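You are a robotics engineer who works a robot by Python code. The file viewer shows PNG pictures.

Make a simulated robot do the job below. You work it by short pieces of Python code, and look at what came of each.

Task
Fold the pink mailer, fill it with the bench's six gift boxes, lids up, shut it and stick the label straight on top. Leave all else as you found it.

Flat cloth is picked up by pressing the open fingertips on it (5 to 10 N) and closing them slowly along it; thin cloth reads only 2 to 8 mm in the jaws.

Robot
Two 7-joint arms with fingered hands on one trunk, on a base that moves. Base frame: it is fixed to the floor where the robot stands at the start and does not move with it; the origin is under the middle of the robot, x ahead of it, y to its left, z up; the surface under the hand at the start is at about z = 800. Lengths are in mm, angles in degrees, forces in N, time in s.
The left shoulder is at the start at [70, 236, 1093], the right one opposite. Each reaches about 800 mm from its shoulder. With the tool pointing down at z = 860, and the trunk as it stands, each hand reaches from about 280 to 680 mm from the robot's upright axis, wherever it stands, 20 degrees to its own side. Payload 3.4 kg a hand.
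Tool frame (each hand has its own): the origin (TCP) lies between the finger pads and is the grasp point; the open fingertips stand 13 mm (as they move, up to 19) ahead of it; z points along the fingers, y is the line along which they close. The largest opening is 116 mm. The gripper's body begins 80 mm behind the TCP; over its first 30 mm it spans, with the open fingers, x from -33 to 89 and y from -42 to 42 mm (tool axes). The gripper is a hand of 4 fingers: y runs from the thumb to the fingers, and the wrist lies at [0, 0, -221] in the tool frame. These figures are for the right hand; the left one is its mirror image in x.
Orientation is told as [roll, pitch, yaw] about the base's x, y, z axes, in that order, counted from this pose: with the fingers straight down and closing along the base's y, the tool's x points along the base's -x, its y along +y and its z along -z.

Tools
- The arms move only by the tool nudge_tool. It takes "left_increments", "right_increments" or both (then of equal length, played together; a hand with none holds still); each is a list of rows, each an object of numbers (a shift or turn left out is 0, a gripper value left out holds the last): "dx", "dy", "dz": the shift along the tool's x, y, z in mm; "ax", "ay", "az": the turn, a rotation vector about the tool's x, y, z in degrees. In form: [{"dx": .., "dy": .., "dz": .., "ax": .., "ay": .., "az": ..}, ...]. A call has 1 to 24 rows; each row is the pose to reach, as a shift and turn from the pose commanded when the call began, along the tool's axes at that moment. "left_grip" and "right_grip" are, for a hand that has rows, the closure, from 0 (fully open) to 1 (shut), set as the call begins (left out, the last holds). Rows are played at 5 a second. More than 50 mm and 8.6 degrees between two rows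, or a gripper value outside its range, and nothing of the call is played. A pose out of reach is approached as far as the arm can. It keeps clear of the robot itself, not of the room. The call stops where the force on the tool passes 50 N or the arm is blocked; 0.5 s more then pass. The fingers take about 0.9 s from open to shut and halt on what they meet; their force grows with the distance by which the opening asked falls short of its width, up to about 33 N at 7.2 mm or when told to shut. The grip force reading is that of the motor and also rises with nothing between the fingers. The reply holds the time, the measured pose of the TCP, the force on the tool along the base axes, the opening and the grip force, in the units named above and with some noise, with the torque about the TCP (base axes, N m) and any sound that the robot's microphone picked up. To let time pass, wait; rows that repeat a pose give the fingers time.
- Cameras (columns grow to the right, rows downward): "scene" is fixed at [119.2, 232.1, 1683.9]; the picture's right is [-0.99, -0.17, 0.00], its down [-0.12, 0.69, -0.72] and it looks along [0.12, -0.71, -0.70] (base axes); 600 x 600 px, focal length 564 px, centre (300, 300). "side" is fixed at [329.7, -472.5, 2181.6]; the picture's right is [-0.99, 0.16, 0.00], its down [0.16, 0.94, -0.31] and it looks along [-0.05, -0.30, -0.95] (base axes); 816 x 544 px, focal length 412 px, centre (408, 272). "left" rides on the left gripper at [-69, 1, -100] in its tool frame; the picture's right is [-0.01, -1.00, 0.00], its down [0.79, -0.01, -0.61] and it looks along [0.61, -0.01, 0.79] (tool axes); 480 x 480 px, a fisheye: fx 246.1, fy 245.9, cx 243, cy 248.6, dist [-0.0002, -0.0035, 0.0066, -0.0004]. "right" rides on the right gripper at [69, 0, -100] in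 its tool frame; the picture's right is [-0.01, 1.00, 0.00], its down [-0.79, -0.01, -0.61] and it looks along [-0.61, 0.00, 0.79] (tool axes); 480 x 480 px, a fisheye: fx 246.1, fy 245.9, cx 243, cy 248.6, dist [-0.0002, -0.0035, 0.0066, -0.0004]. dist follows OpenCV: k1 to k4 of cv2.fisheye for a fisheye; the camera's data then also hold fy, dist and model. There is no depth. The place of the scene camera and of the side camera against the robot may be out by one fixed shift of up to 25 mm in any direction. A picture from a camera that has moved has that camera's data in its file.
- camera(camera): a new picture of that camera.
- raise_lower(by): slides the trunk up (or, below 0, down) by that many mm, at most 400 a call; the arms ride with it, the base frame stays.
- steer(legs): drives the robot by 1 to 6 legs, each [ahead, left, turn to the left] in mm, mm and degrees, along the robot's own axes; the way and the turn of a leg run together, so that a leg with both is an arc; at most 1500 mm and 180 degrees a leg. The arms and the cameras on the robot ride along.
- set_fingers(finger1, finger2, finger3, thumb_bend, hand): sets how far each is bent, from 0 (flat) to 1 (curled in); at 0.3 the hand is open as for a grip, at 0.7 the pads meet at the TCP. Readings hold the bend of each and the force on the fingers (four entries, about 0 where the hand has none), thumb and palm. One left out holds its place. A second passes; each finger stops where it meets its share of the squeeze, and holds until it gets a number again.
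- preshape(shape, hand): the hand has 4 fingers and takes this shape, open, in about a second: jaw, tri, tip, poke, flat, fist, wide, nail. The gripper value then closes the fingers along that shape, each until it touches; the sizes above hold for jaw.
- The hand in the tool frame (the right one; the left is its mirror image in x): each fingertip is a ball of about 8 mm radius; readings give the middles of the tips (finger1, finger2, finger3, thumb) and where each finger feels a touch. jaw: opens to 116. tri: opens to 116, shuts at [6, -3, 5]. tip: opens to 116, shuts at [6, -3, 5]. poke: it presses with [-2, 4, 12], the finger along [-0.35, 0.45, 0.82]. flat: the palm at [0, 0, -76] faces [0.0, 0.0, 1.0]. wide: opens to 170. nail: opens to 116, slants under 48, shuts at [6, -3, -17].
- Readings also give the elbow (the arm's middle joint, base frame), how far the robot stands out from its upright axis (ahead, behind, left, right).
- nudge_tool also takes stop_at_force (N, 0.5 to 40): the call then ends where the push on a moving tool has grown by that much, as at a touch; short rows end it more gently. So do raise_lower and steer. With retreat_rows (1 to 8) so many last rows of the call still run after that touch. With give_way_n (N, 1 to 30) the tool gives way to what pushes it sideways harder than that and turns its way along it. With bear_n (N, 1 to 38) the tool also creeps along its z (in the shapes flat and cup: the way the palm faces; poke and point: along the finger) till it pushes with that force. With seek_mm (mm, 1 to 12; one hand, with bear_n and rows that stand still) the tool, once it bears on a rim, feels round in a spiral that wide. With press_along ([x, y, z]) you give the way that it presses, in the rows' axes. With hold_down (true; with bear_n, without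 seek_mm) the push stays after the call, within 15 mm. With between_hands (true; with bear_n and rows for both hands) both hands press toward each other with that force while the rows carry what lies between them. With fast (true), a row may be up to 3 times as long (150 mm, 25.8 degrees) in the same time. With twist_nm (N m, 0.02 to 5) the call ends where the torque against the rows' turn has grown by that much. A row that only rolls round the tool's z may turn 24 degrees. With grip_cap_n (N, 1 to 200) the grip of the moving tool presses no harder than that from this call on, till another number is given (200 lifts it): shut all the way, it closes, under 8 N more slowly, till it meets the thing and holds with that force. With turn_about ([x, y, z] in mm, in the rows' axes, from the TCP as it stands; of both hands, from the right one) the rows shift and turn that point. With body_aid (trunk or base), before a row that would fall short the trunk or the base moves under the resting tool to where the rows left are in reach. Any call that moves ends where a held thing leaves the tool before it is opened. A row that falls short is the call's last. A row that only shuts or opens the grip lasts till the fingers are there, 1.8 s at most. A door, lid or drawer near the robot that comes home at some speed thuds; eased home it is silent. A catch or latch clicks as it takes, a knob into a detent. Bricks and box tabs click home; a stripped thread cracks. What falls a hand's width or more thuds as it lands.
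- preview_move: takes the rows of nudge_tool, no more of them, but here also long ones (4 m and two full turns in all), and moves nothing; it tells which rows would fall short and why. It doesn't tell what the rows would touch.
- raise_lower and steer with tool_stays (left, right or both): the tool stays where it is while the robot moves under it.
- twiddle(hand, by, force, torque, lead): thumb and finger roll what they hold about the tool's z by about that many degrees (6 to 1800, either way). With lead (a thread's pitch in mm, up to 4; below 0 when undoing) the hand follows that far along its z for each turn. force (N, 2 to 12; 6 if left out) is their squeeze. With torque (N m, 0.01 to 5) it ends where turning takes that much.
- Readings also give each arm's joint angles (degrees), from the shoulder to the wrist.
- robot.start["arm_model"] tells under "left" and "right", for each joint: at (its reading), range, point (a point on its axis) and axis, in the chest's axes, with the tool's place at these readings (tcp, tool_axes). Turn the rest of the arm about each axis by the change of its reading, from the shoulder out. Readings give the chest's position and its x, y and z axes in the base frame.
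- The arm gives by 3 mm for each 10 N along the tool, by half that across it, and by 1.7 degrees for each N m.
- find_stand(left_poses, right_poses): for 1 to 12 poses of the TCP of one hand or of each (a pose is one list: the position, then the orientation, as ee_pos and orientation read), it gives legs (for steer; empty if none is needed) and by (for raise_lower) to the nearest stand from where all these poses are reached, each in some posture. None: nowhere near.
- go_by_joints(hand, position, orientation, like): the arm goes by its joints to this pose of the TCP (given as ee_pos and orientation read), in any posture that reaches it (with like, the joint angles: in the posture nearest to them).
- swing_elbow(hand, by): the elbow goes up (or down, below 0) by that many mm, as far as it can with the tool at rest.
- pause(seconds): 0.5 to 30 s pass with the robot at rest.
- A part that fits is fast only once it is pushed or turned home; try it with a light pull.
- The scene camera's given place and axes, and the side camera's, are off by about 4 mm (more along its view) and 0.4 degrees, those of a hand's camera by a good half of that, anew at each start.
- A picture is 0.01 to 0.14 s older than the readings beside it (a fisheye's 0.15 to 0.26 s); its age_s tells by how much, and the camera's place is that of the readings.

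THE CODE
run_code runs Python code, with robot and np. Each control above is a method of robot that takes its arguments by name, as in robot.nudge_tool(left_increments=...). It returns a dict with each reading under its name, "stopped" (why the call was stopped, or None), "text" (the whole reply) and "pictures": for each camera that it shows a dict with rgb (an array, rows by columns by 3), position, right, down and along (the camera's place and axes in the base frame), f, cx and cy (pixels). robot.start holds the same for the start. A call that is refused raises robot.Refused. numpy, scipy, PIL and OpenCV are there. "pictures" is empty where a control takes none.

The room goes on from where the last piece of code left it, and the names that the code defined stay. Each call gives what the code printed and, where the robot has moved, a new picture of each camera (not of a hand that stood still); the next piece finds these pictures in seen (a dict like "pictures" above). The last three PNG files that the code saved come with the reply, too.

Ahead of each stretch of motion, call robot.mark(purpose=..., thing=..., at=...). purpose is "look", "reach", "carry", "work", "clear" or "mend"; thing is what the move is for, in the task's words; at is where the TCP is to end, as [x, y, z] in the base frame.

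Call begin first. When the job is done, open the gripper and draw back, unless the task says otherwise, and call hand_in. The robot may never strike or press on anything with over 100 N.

Request:
begin()

```text
The code runs in /workdir/runs/start0.
t: 0.0
left_ee_pos: [474.3, -16.6, 952.4]
left_orientation: [0.1, 0.1, 0.0]
left_force: [-0.4, 0.3, 0.1]
left_torque: [-0.02, 0.0, -0.01]
left_gripper_width: 116.0
left_finger_force: 0.0
left_shape: jaw
left_bend: [0.3, 0.3, 0.3, 0.3]
left_finger forces: [0.1, 0.0, 0.1, 0.0, 0.0, 0.0]
left_fingertips: [[-18.8, 66.3, 4.9], [19.1, 66.3, 5.1], [19.6, -66.3, 4.6], [-19.0, -66.6, 5.3]]
left_joint angles: [90.3, 9.2, -75.8, 79.4, -92.4, 104.0, -20.0]
left_elbow: [343.0, 252.7, 1102.1]
right_ee_pos: [215.1, -670.6, 953.7]
right_orientation: [0.0, 0.0, 0.0]
right_force: [0.2, 0.3, -1.2]
right_torque: [0.01, -0.02, -0.03]
right_gripper_width: 115.7
right_finger_force: 0.0
right_shape: jaw
right_bend: [0.3, 0.3, 0.3, 0.3]
right_finger forces: [0.1, 0.0, 0.0, 0.0, 0.0, 0.0]
right_fingertips: [[19.0, 65.8, 4.4], [-18.8, 66.6, 5.7], [-18.9, -66.3, 5.0], [19.2, -65.9, 5.1]]
right_joint angles: [47.6, 124.8, -61.2, 85.3, 113.3, -84.3, -124.7]
right_elbow: [-21.5, -474.7, 1196.0]
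trunk travel left (down, up): [-600.0, 340.0]
robot x, y, heading: [0.7, -2.5, 0.1]
stands out: [570.0, 263.0, 318.0, 747.0]
chest position: [1.3, -2.5, 1093.5]
chest axes: [[1.0, 0.0, -0.0018], [0.0, 1.0, 0.002], [0.0018, -0.002, 1.0]]
at 0 s; pictures: scene, right, left, side
```

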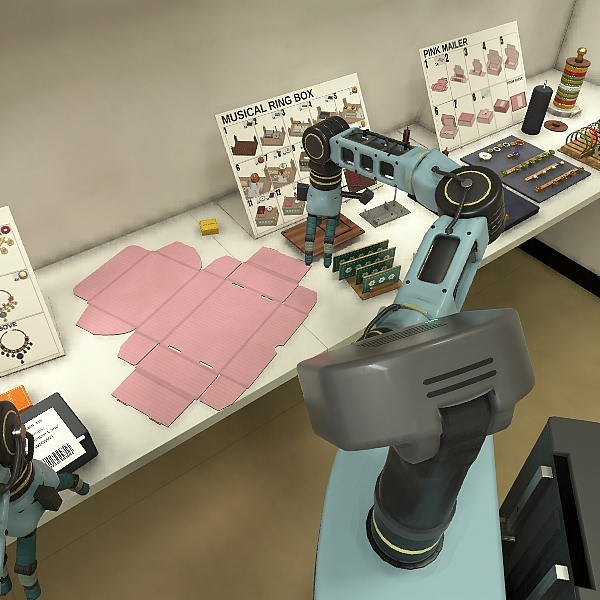

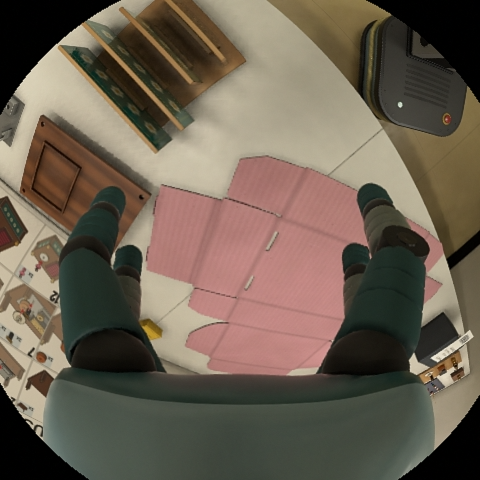

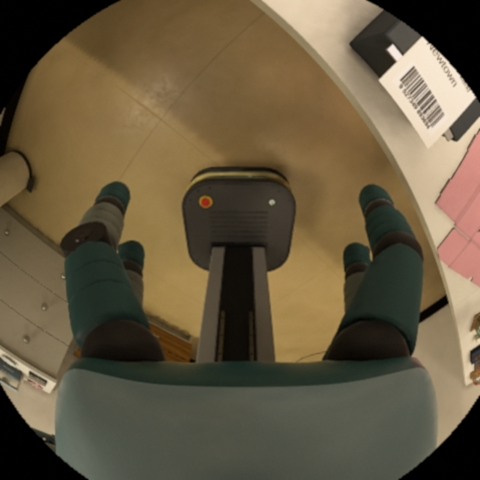

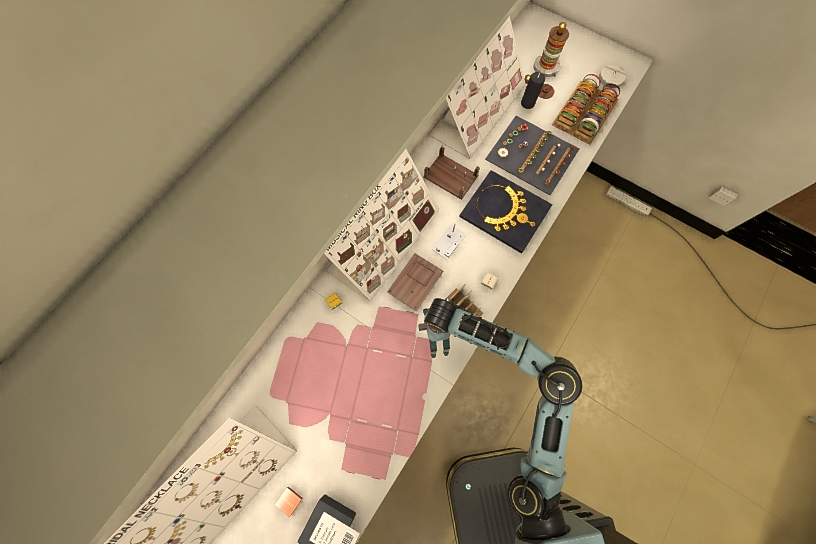

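```python
from PIL import Image
import cv2, json
st=robot.start
print(st.keys())
for k,p in st['pictures'].items():
    print(k,{a:(b if a!='rgb' else b.shape) for a,b in p.items()})
print(st['arm_model'])
def crop(p,box,s,name):
    im=Image.fromarray(p['rgb'] if isinstance(p,dict) else p).crop(box)
    im=im.resize((int(im.width*s),int(im.height*s)),Image.LANCZOS); im.save(name)
P=st['pictures']
crop(P['scene'],(400,10,560,170),6,'a.png')
crop(P['side'],(250,270,470,500),5,'b.png')
crop(P['scene'],(50,200,350,450),4,'c.png')
```

```text
dict_keys(['stopped', 'text', 't', 'left_ee_pos', 'left_orientation', 'left_force', 'left_torque', 'left_gripper_width', 'left_finger_force', 'left_shape', 'left_bend', 'left_finger forces', 'left_fingertips', 'left_joint angles', 'left_elbow', 'right_ee_pos', 'right_orientation', 'right_force', 'right_torque', 'right_gripper_width', 'right_finger_force', 'right_shape', 'right_bend', 'right_finger forces', 'right_fingertips', 'right_joint angles', 'right_elbow', 'trunk travel left (down, up)', 'robot x, y, heading', 'stands out', 'chest position', 'chest axes', 'pictures', 'arm_model'])
scene {'position': array([ 119.2,  232.1, 1683.9]), 'right': array([-0.9851, -0.1721,  0.    ]), 'down': array([-0.1199,  0.6865, -0.7171]), 'along': array([ 0.1234, -0.7064, -0.6969]), 'f': 564.2, 'cx': 300.0, 'cy': 300.0, 'age_s': 0.019, 'rgb': (600, 600, 3)}
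right {'position': array([ 145.5, -671.2, 1052.7]), 'right': array([ 9.5e-03,  1.0e+00, -3.0e-04]), 'down': array([ 0.7952, -0.0074,  0.6063]), 'along': array([ 0.6063, -0.006 , -0.7952]), 'f': 246.1, 'cx': 243.0, 'cy': 248.6, 'fy': 245.9, 'dist': array([-0.0002, -0.0035,  0.0066, -0.0004]), 'model': 'fisheye', 'age_s': 0.184, 'rgb': (480, 480, 3)}
left {'position': array([ 543.3,  -16.1, 1051.7]), 'right': array([ 0.0104, -0.9999, -0.0012]), 'down': array([-0.7945, -0.0089,  0.6072]), 'along': array([-0.6072, -0.0054, -0.7946]), 'f': 246.1, 'cx': 243.0, 'cy': 248.6, 'fy': 245.9, 'dist': array([-0.0002, -0.0035,  0.0066, -0.0004]), 'model': 'fisheye', 'age_s': 0.167, 'rgb': (480, 480, 3)}
side {'position': array([ 329.7, -472.5, 2181.6]), 'right': array([-0.9866,  0.1632,  0.    ]), 'down': array([ 0.1552,  0.9383, -0.309 ]), 'along': array([-0.0504, -0.3049, -0.951 ]), 'f': 411.6, 'cx': 408.0, 'cy': 272.0, 'age_s': 0.047, 'rgb': (544, 816, 3)}
{'left': {'at': [90.35, 9.25, -75.81, 79.41, -92.37, 103.99, -20.03], 'range': [[-66.0, 170.0], [-23.0, 147.0], [-147.0, 147.0], [2.0, 144.0], [-164.0, 164.0], [-115.0, 115.0], [-172.0, 172.0]], 'point': [[68.0, 171.4, -0.1], [68.0, 238.3, -0.3], [149.0, 251.5, 0.3], [342.4, 254.9, 8.9], [401.7, 176.0, 31.6], [470.3, -11.9, 82.3], [470.4, -12.1, 27.3]], 'axis': [[0.0, -1.0, 0.002], [-0.0079, 0.002, 1.0], [-0.987, -0.1607, -0.0075], [0.0471, -0.2439, -0.9687], [-0.3325, 0.9106, -0.2454], [0.9392, 0.3434, 0.0018], [-0.0029, 0.0029, 1.0]], 'slides': [False, False, False, False, False, False, False], 'tcp': [470.9, -12.6, -139.1], 'tool_axes': [[-1.0, -0.0009, -0.0029], [-0.0009, 1.0, -0.0029], [0.0029, -0.0029, -1.0]]}, 'right': {'at': [47.62, 124.81, -61.24, 85.26, 113.31, -84.33, -124.7], 'range': [[-66.0, 170.0], [-23.0, 147.0], [-147.0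, 147.0], [2.0, 144.0], [-164.0, 164.0], [-115.0, 115.0], [-172.0, 172.0]], 'point': [[68.0, -167.0, 0.6], [68.0, -233.9, 0.7], [33.4, -301.2, 32.3], [-23.0, -472.5, 102.5], [42.4, -549.8, 104.7], [211.3, -666.8, 85.1], [211.5, -667.0, 30.1]], 'axis': [[0.0, -1.0, 0.002], [-0.6728, -0.0015, -0.7399], [-0.4224, -0.8202, 0.3858], [0.2975, 0.2766, 0.9138], [0.8184, -0.5668, -0.0949], [-0.5692, -0.8222, 0.0012], [0.0026, -0.0032, -1.0]], 'slides': [False, False, False, False, False, False, False], 'tcp': [211.9, -667.5, -136.3], 'tool_axes': [[-1.0, 0.0, -0.0026], [0.0, 1.0, -0.0032], [0.0026, -0.0032, -1.0]]}}
at 0 s; pictures: a.png, b.png, c.png
```

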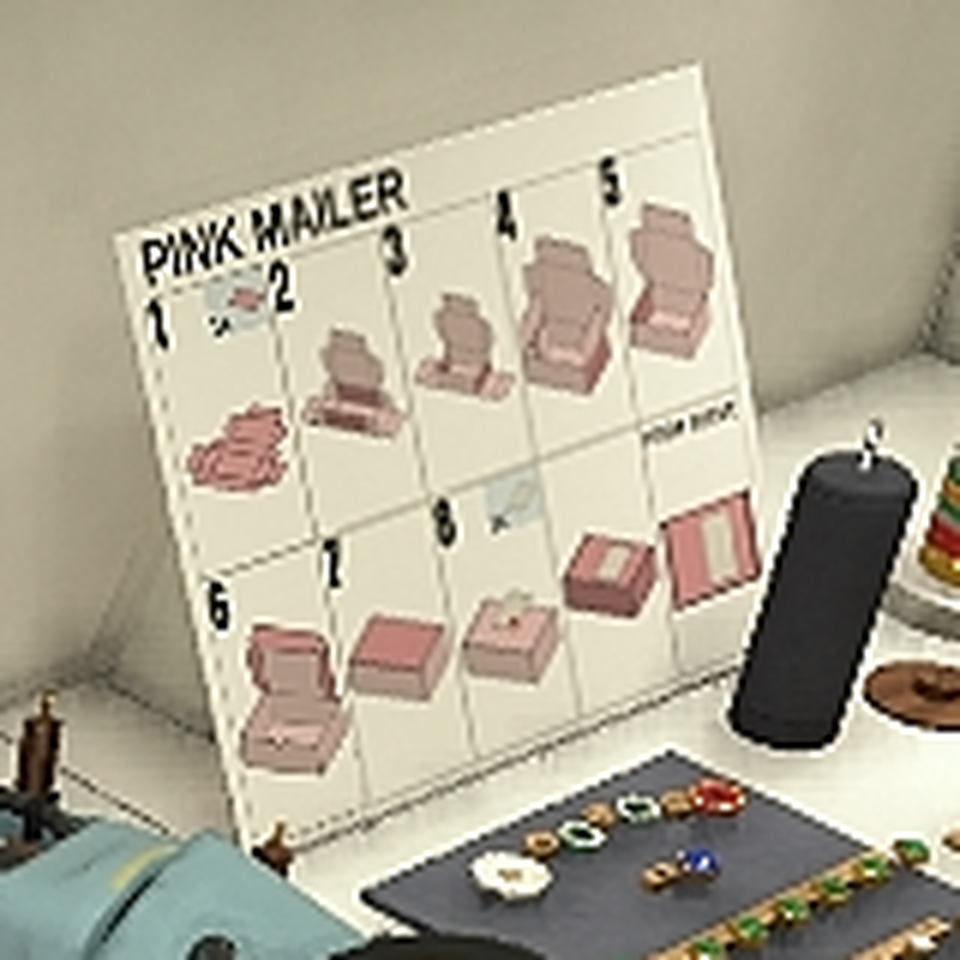

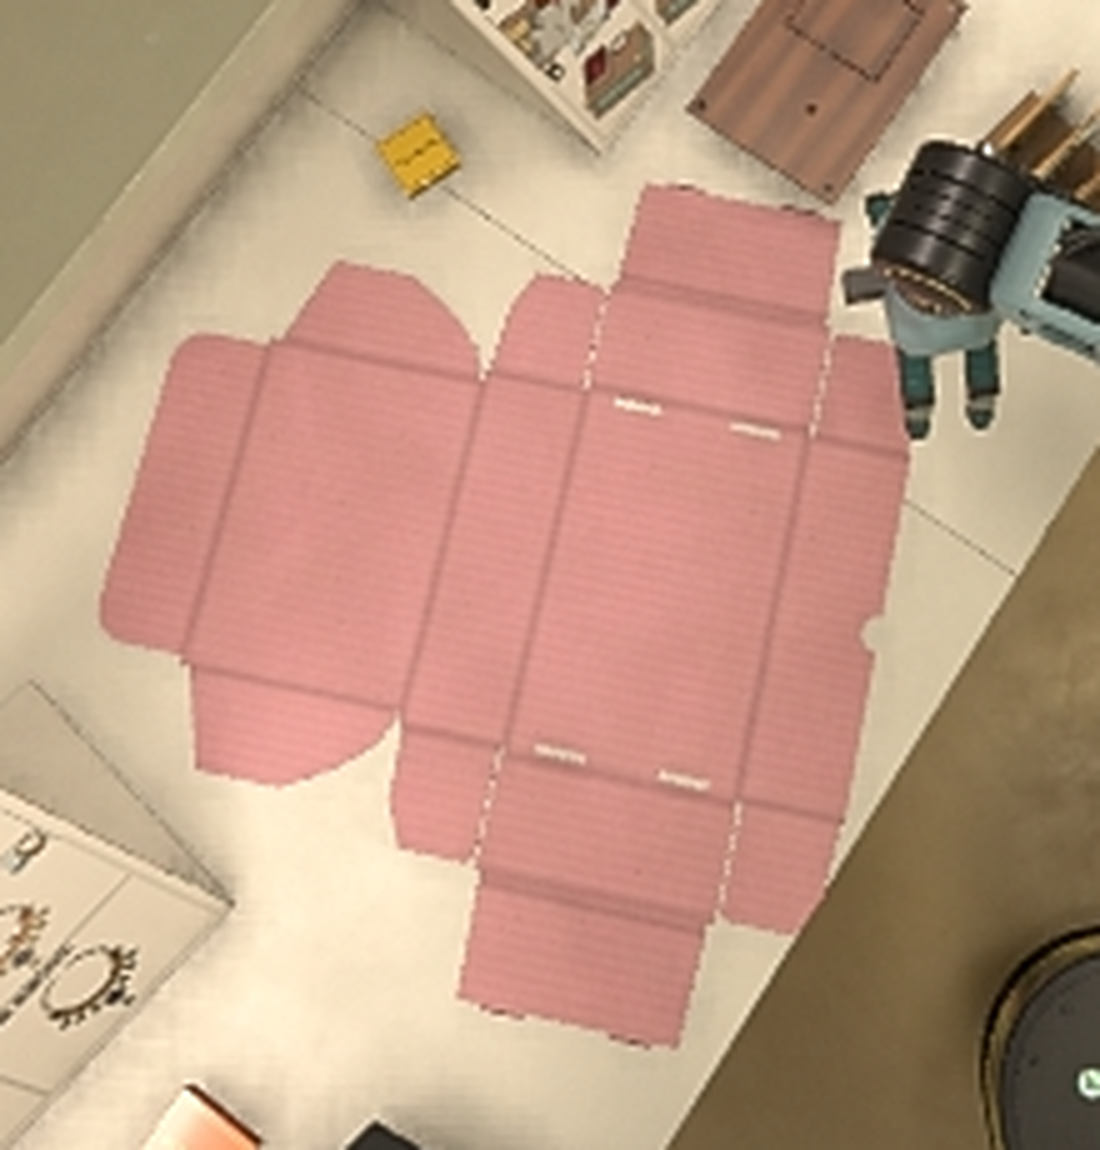

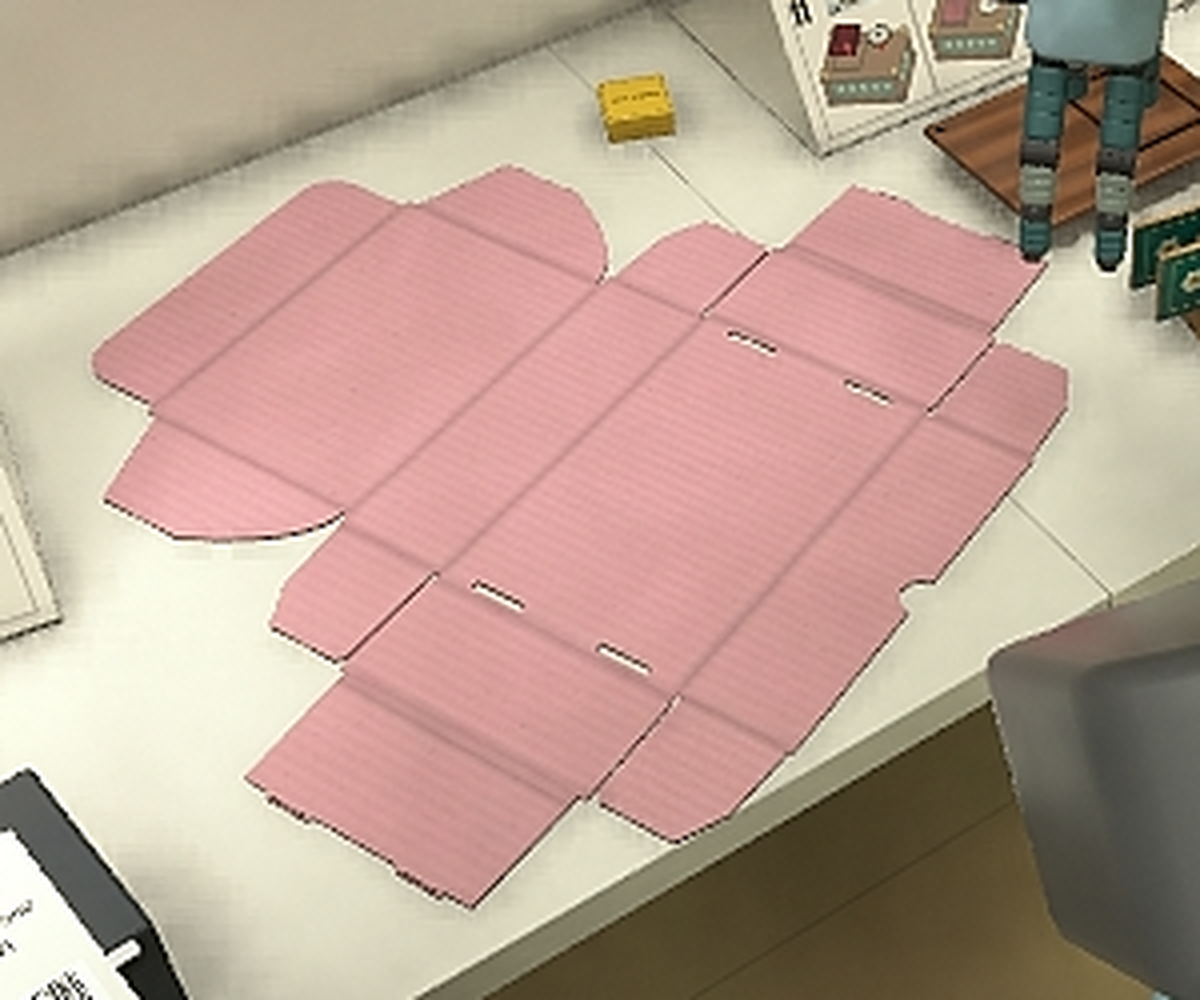

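```python
def ray(p,u,v):
    if p.get('model')=='fisheye':
        x=(u-p['cx'])/p['f']; y=(v-p['cy'])/p['fy']
        td=np.hypot(x,y); th=td
        k=p['dist']
        for _ in range(20):
            th=td/(1+k[0]*th**2+k[1]*th**4+k[2]*th**6+k[3]*th**8)
        if td<1e-9: d=np.array([0,0,1.])
        else: d=np.array([x/td*np.sin(th),y/td*np.sin(th),np.cos(th)])
    else:
        d=np.array([(u-p['cx'])/p['f'],(v-p['cy'])/p['f'],1.])
    w=d[0]*np.array(p['right'])+d[1]*np.array(p['down'])+d[2]*np.array(p['along'])
    return w/np.linalg.norm(w)
def bp(p,u,v,z=800.):
    w=ray(p,u,v); o=np.array(p['position']); return o+w*(z-o[2])/w[2]
def proj(p,X):
    X=np.asarray(X,float); d=X-np.array(p['position'])
    x=d@np.array(p['right']); y=d@np.array(p['down']); z=d@np.array(p['along'])
    if p.get('model')=='fisheye':
        r=np.hypot(x,y); th=np.arctan2(r,z); k=p['dist']
        td=th*(1+k[0]*th**2+k[1]*th**4+k[2]*th**6+k[3]*th**8)
        r=np.maximum(r,1e-9)
        return np.stack([p['cx']+p['f']*td*x/r,p['cy']+p['fy']*td*y/r],-1)
    zz=np.where(z>1,z,np.nan)
    return np.stack([p['cx']+p['f']*x/zz,p['cy']+p['f']*y/zz],-1)
def tri(obs):
    A=np.zeros((3,3)); b=np.zeros(3)
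    for p,u,v in obs:
        w=ray(p,u,v); M=np.eye(3)-np.outer(w,w); A+=M; b+=M@np.array(p['position'])
    X=np.linalg.solve(A,b)
    return X,[round(float(np.linalg.norm(np.cross(X-np.array(p['position']),ray(p,u,v)))),1) for p,u,v in obs]
def ortho(p,o,ex,ey,xr,yr,s,grid=50):
    # picture right = ex, picture up = ey
    xs=np.arange(xr[0],xr[1],1/s); ys=np.arange(yr[1],yr[0],-1/s)
    X,Y=np.meshgrid(xs,ys)
    W=np.array(o,float)+X[...,None]*np.array(ex,float)+Y[...,None]*np.array(ey,float)
    uv=np.nan_to_num(proj(p,W),nan=-100).astype(np.float32)
    im=cv2.remap(p['rgb'],uv[...,0],uv[...,1],cv2.INTER_CUBIC)
    im=np.ascontiguousarray(im)
    if grid:
        ov=im.copy()
        for g in np.arange(np.ceil(xr[0]/grid)*grid,xr[1],grid):
            c=int(round((g-xr[0])*s)); cv2.line(ov,(c,0),(c,im.shape[0]),(0,90,255),1)
        for g in np.arange(np.ceil(yr[0]/grid)*grid,yr[1],grid):
            r=int(round((yr[1]-g)*s)); cv2.line(ov,(0,r),(im.shape[1],r),(0,90,255),1)
        im=cv2.addWeighted(ov,0.35,im,0.65,0)
        for g in np.arange(np.ceil(xr[0]/grid)*grid,xr[1],grid):
            c=int(round((g-xr[0])*s)); cv2.putText(im,str(int(g)),(c+2,12),0,0.4,(0,0,255),1)
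        for g in np.arange(np.ceil(yr[0]/grid)*grid,yr[1],grid):
            r=int(round((yr[1]-g)*s)); cv2.putText(im,str(int(g)),(2,r-2),0,0.4,(0,0,255),1)
    return im
def save(im,n): Image.fromarray(im).save(n)
save(ortho(P['side'],[0,0,800],[1,0,0],[0,1,0],(-900,1500),(-2100,300),0.5,100),'a.png')
save(ortho(P['scene'],[0,0,800],[1,0,0],[0,1,0],(-900,1500),(-2100,300),0.5,100),'b.png')
# slots
S=lambda u,v:(P['side'],250+u/5-0.5+0.1,270+v/5-0.5+0.1)
C=lambda u,v:(P['scene'],50+u/4-0.5+.125,200+v/4-0.5+.125)
for a,b in [((637,406),(751,342)),((755,431),(868,392)),((560,753),(498,596)),((683,780),(623,659)),((680,1046),(472,908)),((458,996),(245,777))]:
    print(tri([S(*a),C(*b)]), bp(*S(*a)), bp(*C(*b)))
```

```text
(array([ 407.95983545, -653.73953345,  834.53134342]), [7.1, 7.1]) [ 403.03557767 -660.63622178  800.        ] [ 426.74933864 -687.52507211  800.        ]
(array([ 335.22281906, -625.55580826,  834.93468664]), [7.2, 7.2]) [ 328.24982351 -631.65716778  800.        ] [ 351.26707662 -658.45962525  800.        ]
(array([ 484.52829064, -451.31325102,  834.8925559 ]), [7.4, 7.4]) [ 481.48465383 -453.58234338  800.        ] [ 506.97043466 -477.20622272  800.        ]
(array([ 412.09106585, -423.7015197 ,  834.44827798]), [7.3, 7.3]) [ 407.14482252 -425.0663699   800.        ] [ 431.27049545 -448.03962802  800.        ]
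(array([ 436.00946181, -277.34210344,  834.37205849]), [7.9, 7.9]) [ 431.19783564 -275.61290934  800.        ] [ 456.77115346 -295.3998311   800.        ]
(array([ 562.0691909 , -325.46656696,  835.94771813]), [7.8, 7.8]) [ 560.97420439 -325.06943097  800.        ] [ 588.82645416 -346.70872868  800.        ]
at 0 s; pictures: a.png, b.png
```

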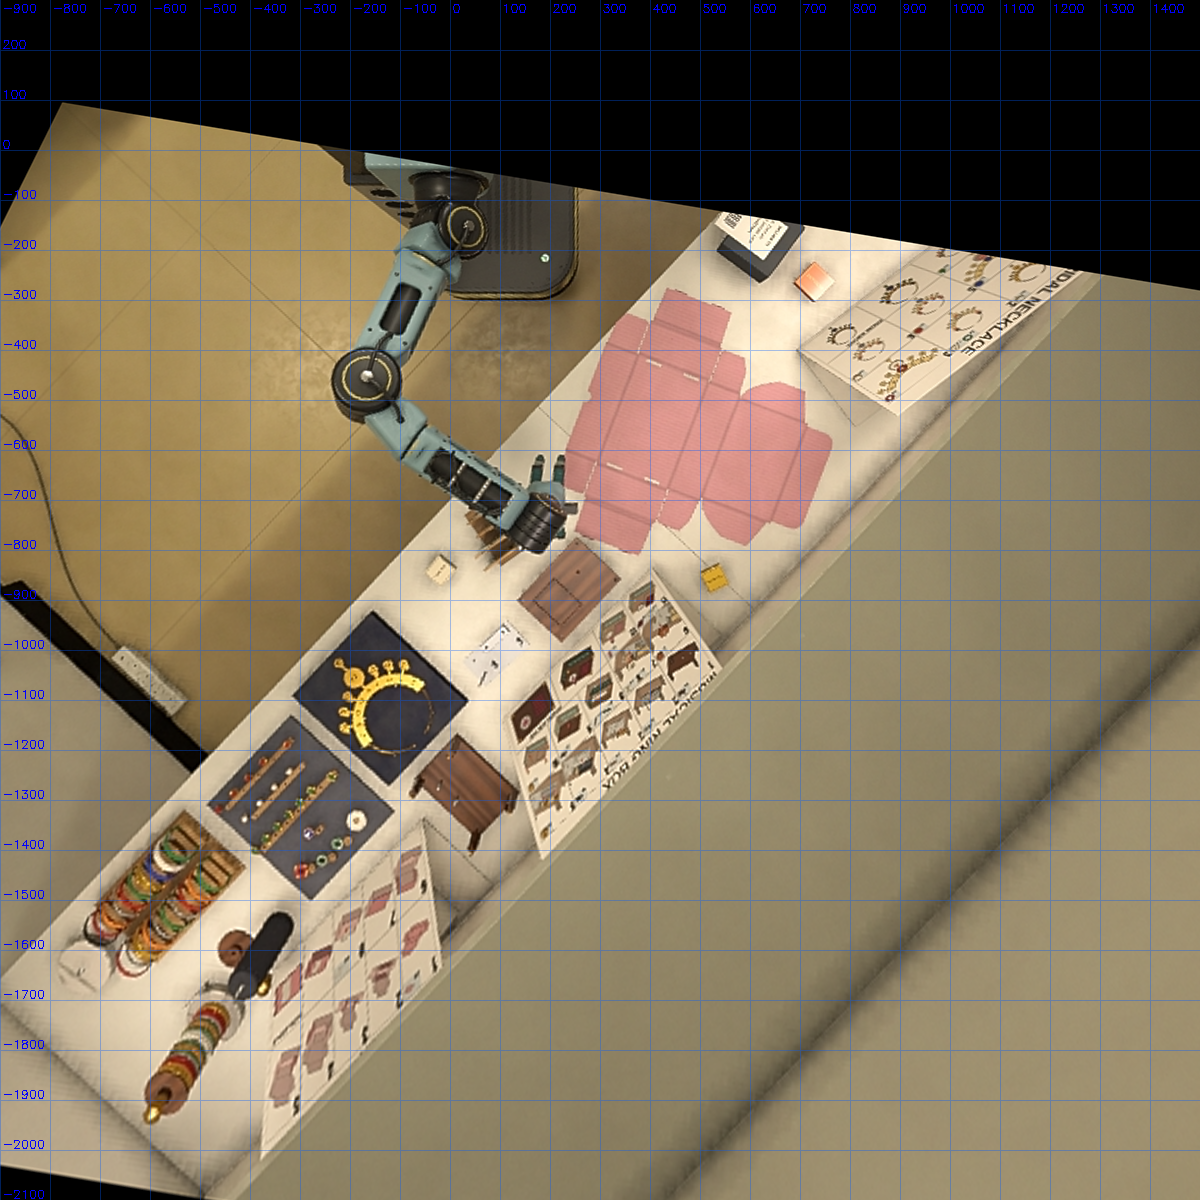

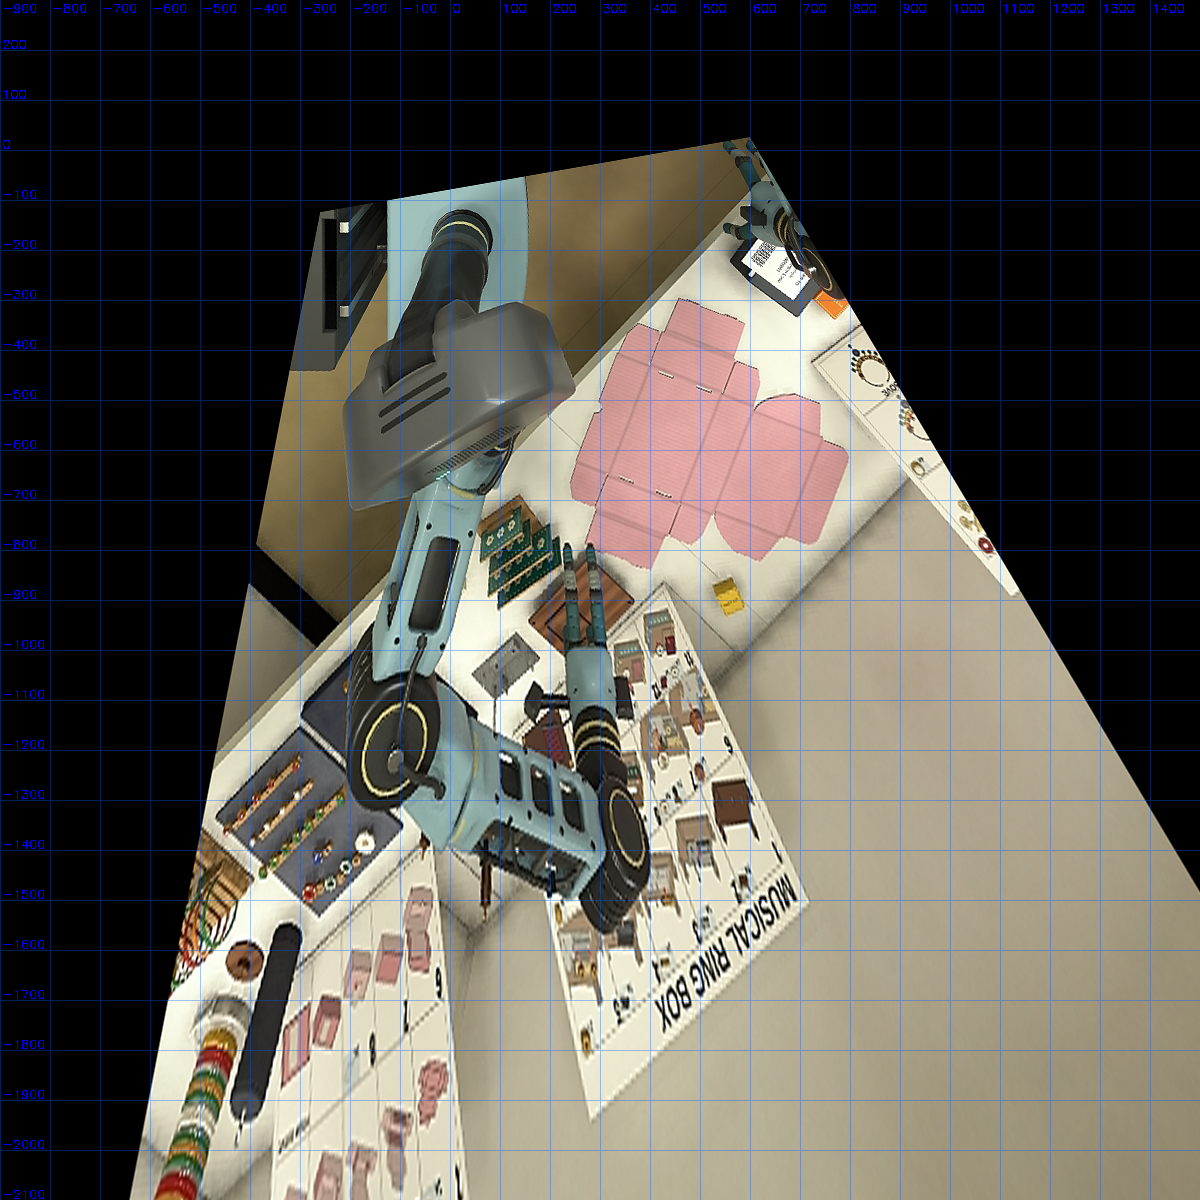

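```python
save(ortho(P['right'],[0,0,802],[1,0,0],[0,1,0],(0,800),(-950,-200),1.4,50),'a.png')
crop(P['right'],(0,0,480,480),2.5,'b.png')
crop(P['left'],(0,0,480,480),2.5,'c.png')
```

```text
at 0 s; pictures: a.png, b.png, c.png
```

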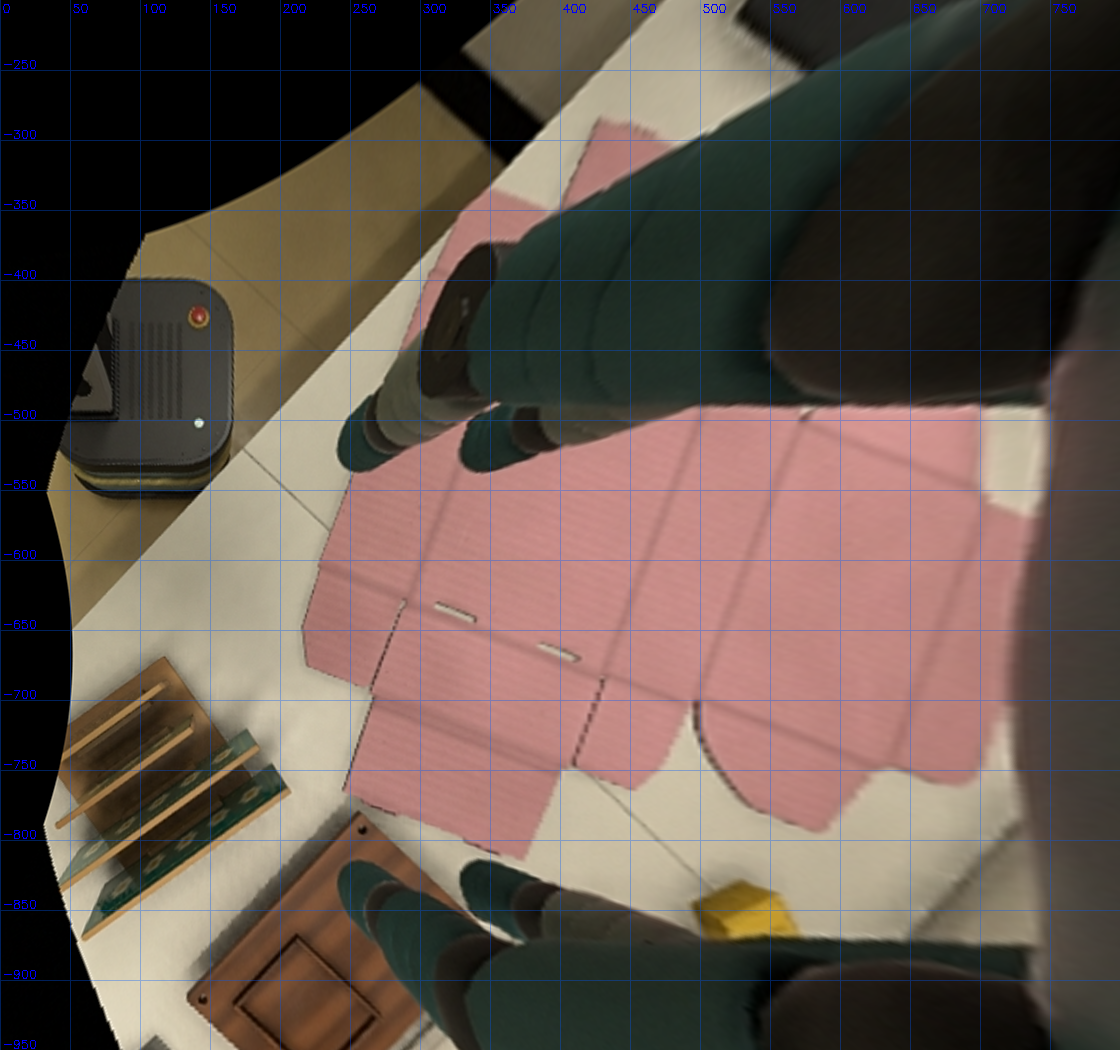

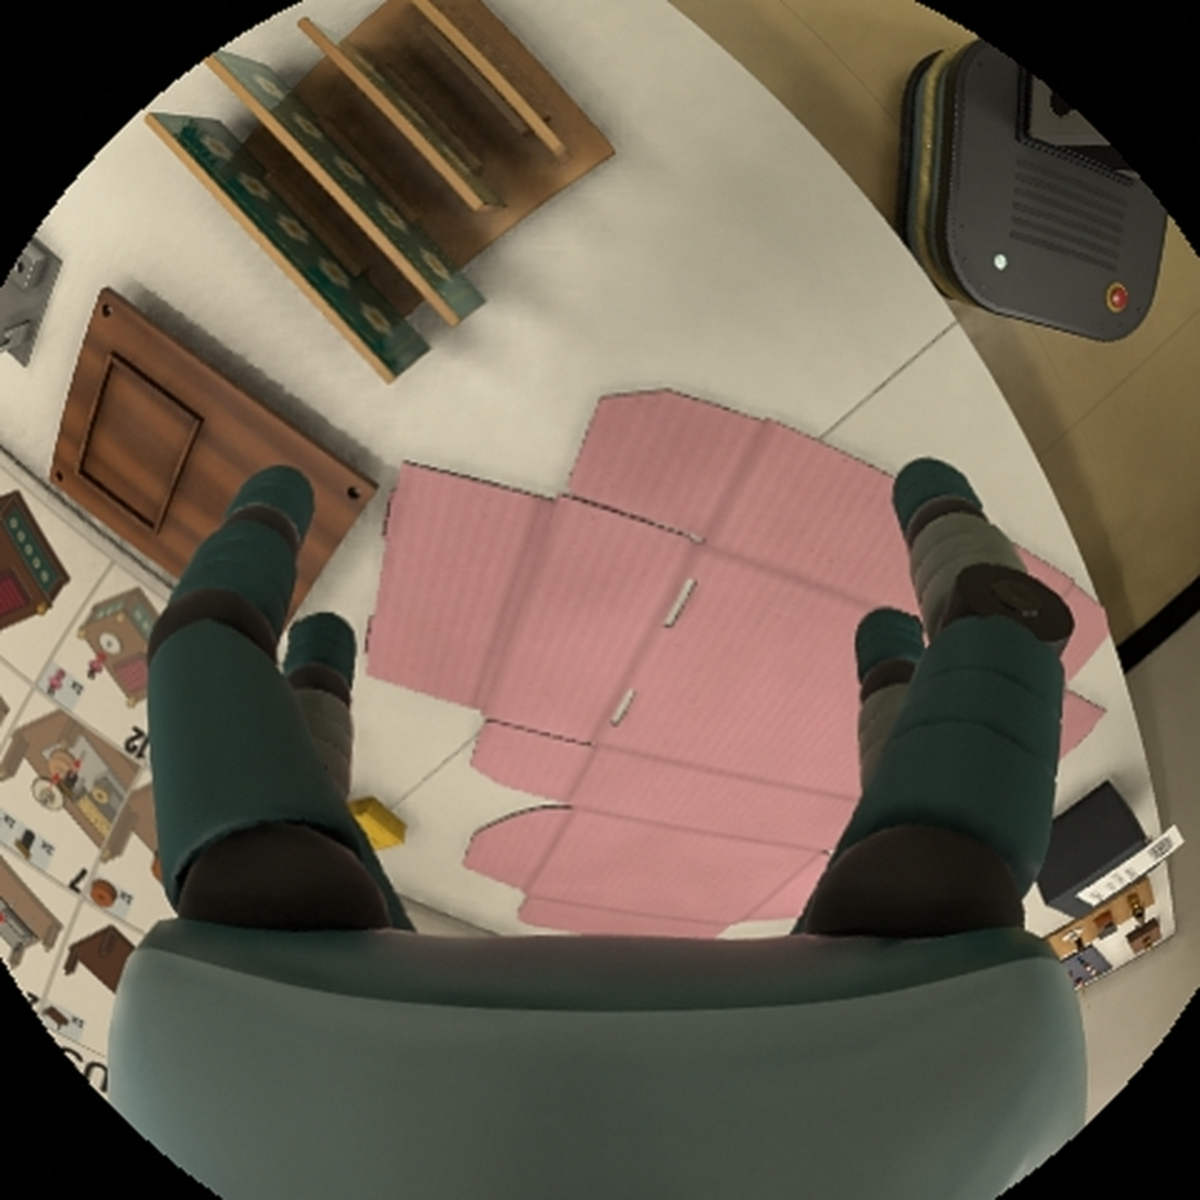

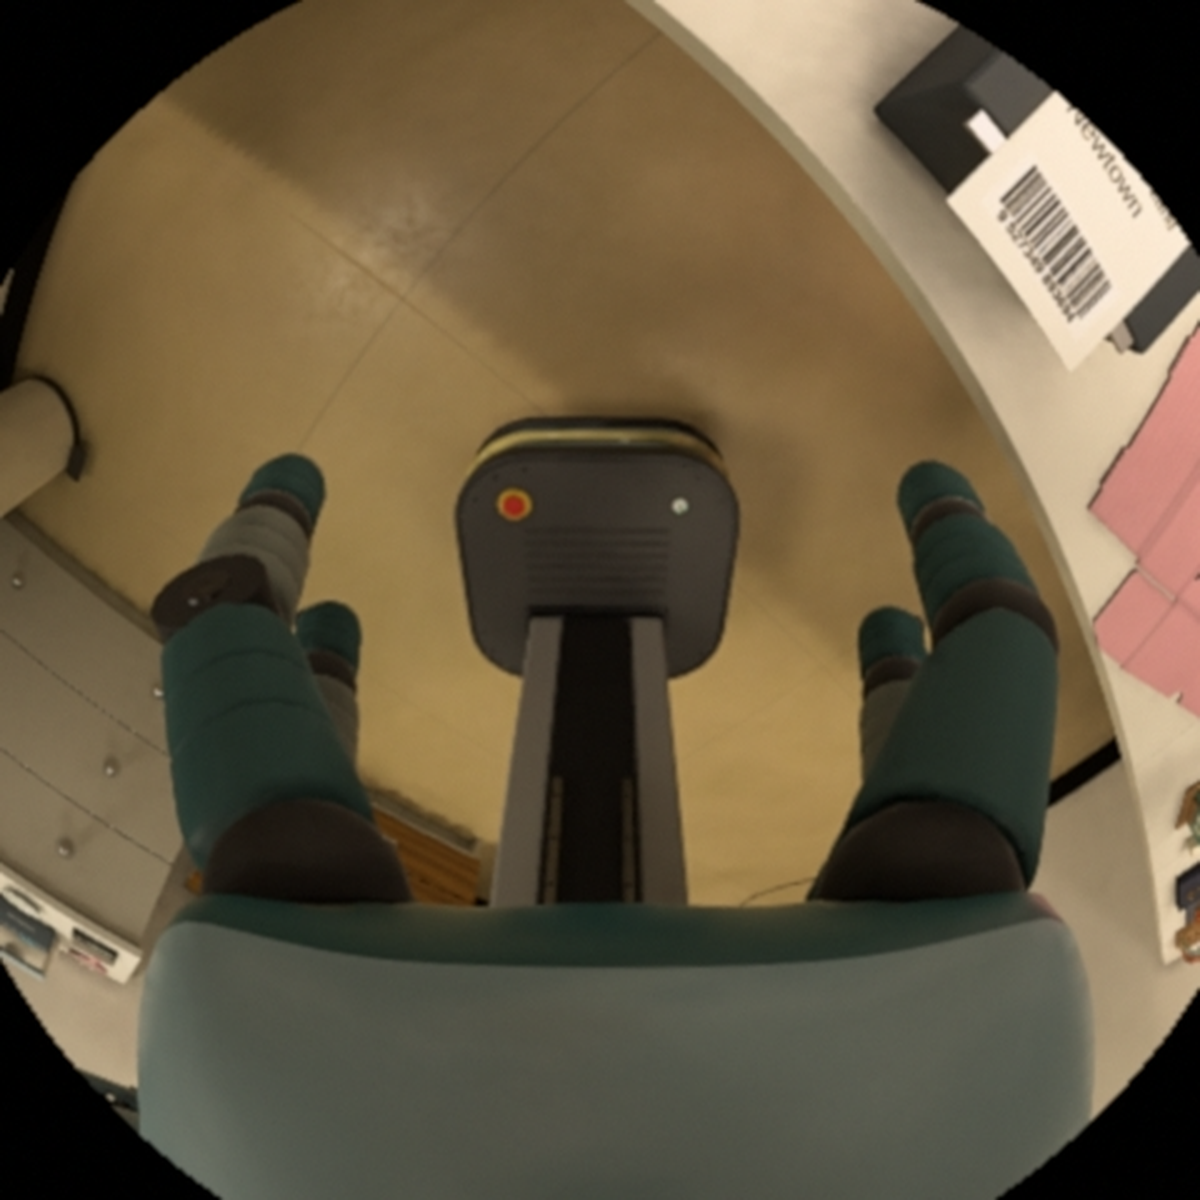

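```python
def avgcam(name,n=6):
    ims=[]
    for i in range(n):
        r=robot.camera(camera=name); p=r['pictures'][name]; ims.append(p['rgb'].astype(float))
    p=dict(p); p['rgb']=np.clip(np.mean(ims,0),0,255).astype(np.uint8); return p
A0={k:avgcam(k,4) for k in ['side','scene','right','left']}
a=np.radians(-21.0); eu=np.array([np.cos(a),np.sin(a),0]); ev=np.array([-np.sin(a),np.cos(a),0])
O=np.array([400,-551,802.])
# picture: right=-v, up=u
save(ortho(A0['right'],O,-ev,eu,(-300,300),(-180,400),2,20),'a.png')
save(ortho(A0['side'],O+[5,7,0],-ev,eu,(-300,300),(-180,400),2,20),'b.png')
```

```text
at 0 s; pictures: a.png, b.png
```

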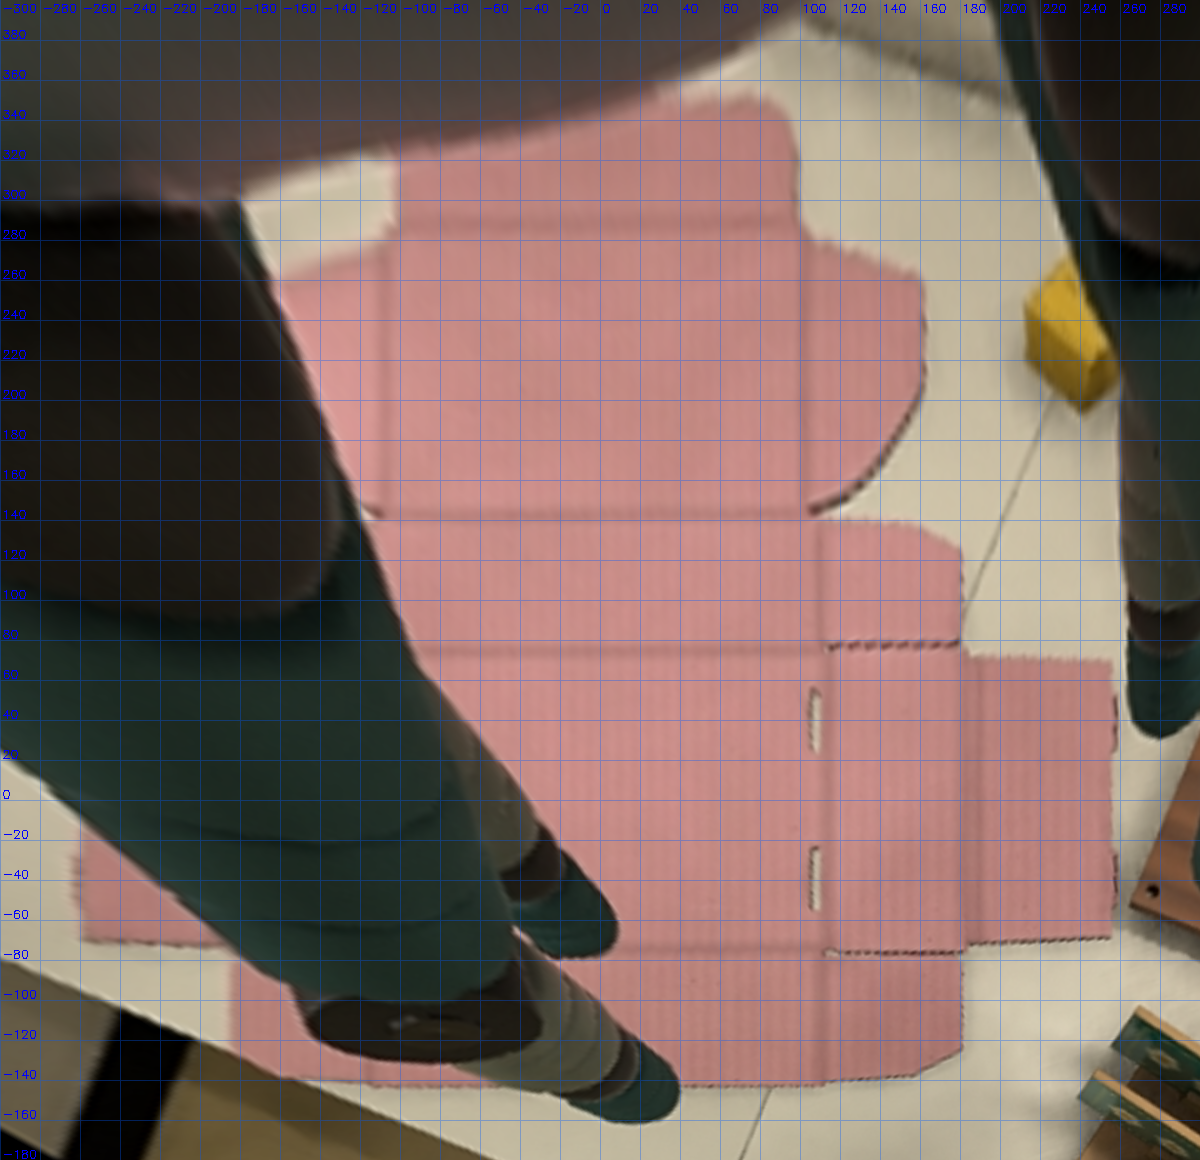

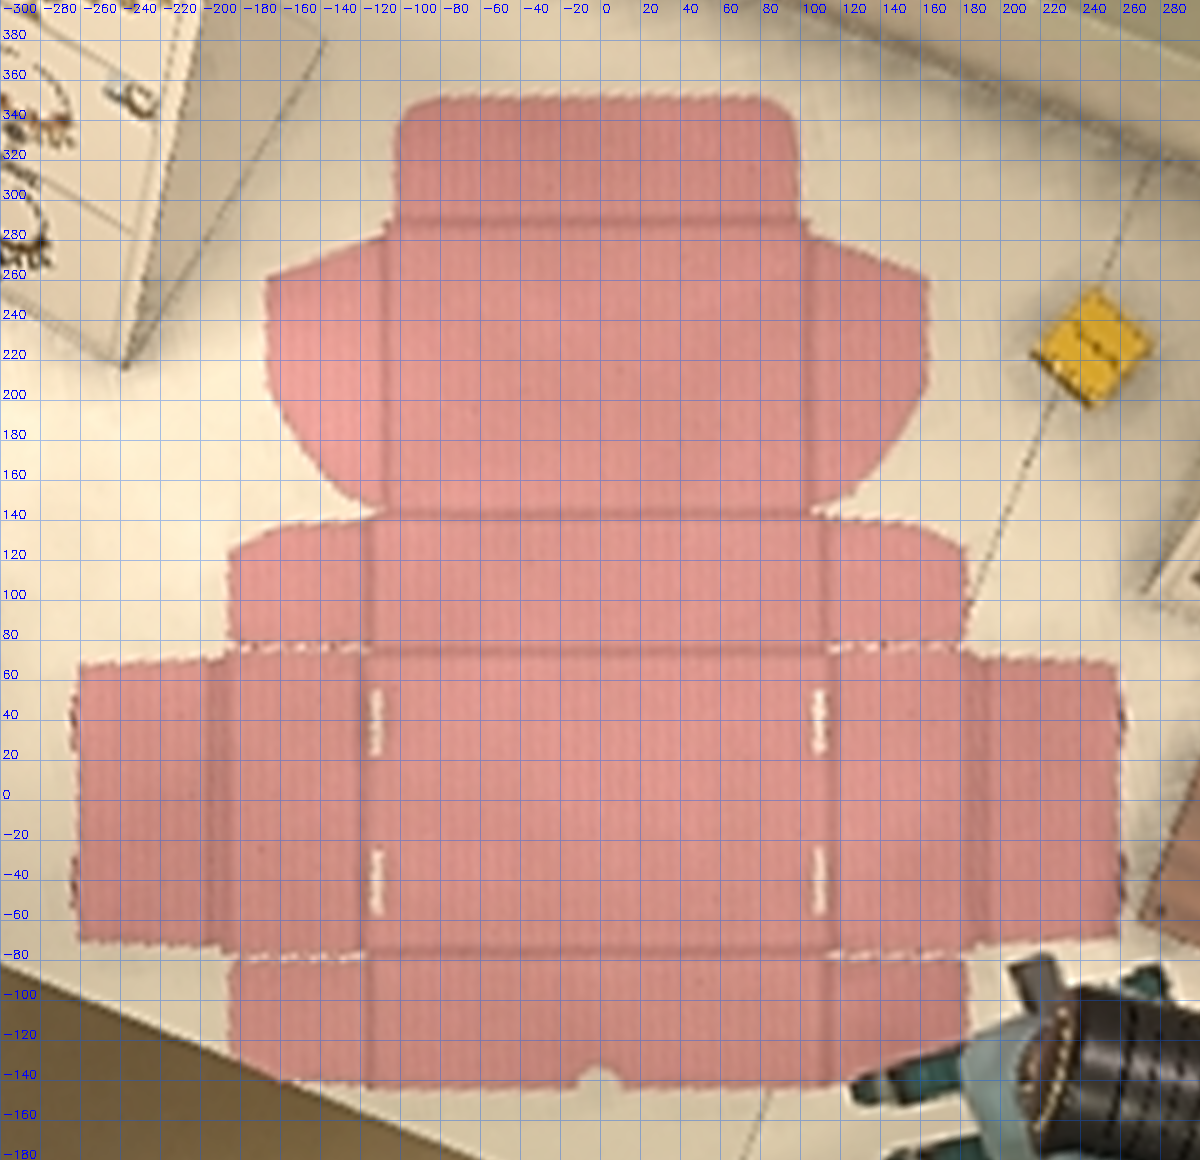

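```python
def persp(p,target,fov,size=900,up=(0,0,1)):
    o=np.array(p['position']); z=np.array(target,float)-o; z/=np.linalg.norm(z)
    r=np.cross(z,up); r/=np.linalg.norm(r); d=np.cross(z,r)
    f=size/2/np.tan(np.radians(fov/2))
    U,V=np.meshgrid(np.arange(size)-size/2,np.arange(size)-size/2)
    W=o+(z*f+U[...,None]*r+V[...,None]*d)
    uv=np.nan_to_num(proj(p,W),nan=-100).astype(np.float32)
    return cv2.remap(p['rgb'],uv[...,0],uv[...,1],cv2.INTER_CUBIC)
save(persp(A0['right'],bp(A0['right'],445,365,900),40),'a.png')
crop(A0['side'],(400,0,670,330),4,'b.png')
crop(A0['side'],(100,400,400,544),4,'c.png')
```

```text
at 0 s; pictures: a.png, b.png, c.png
```

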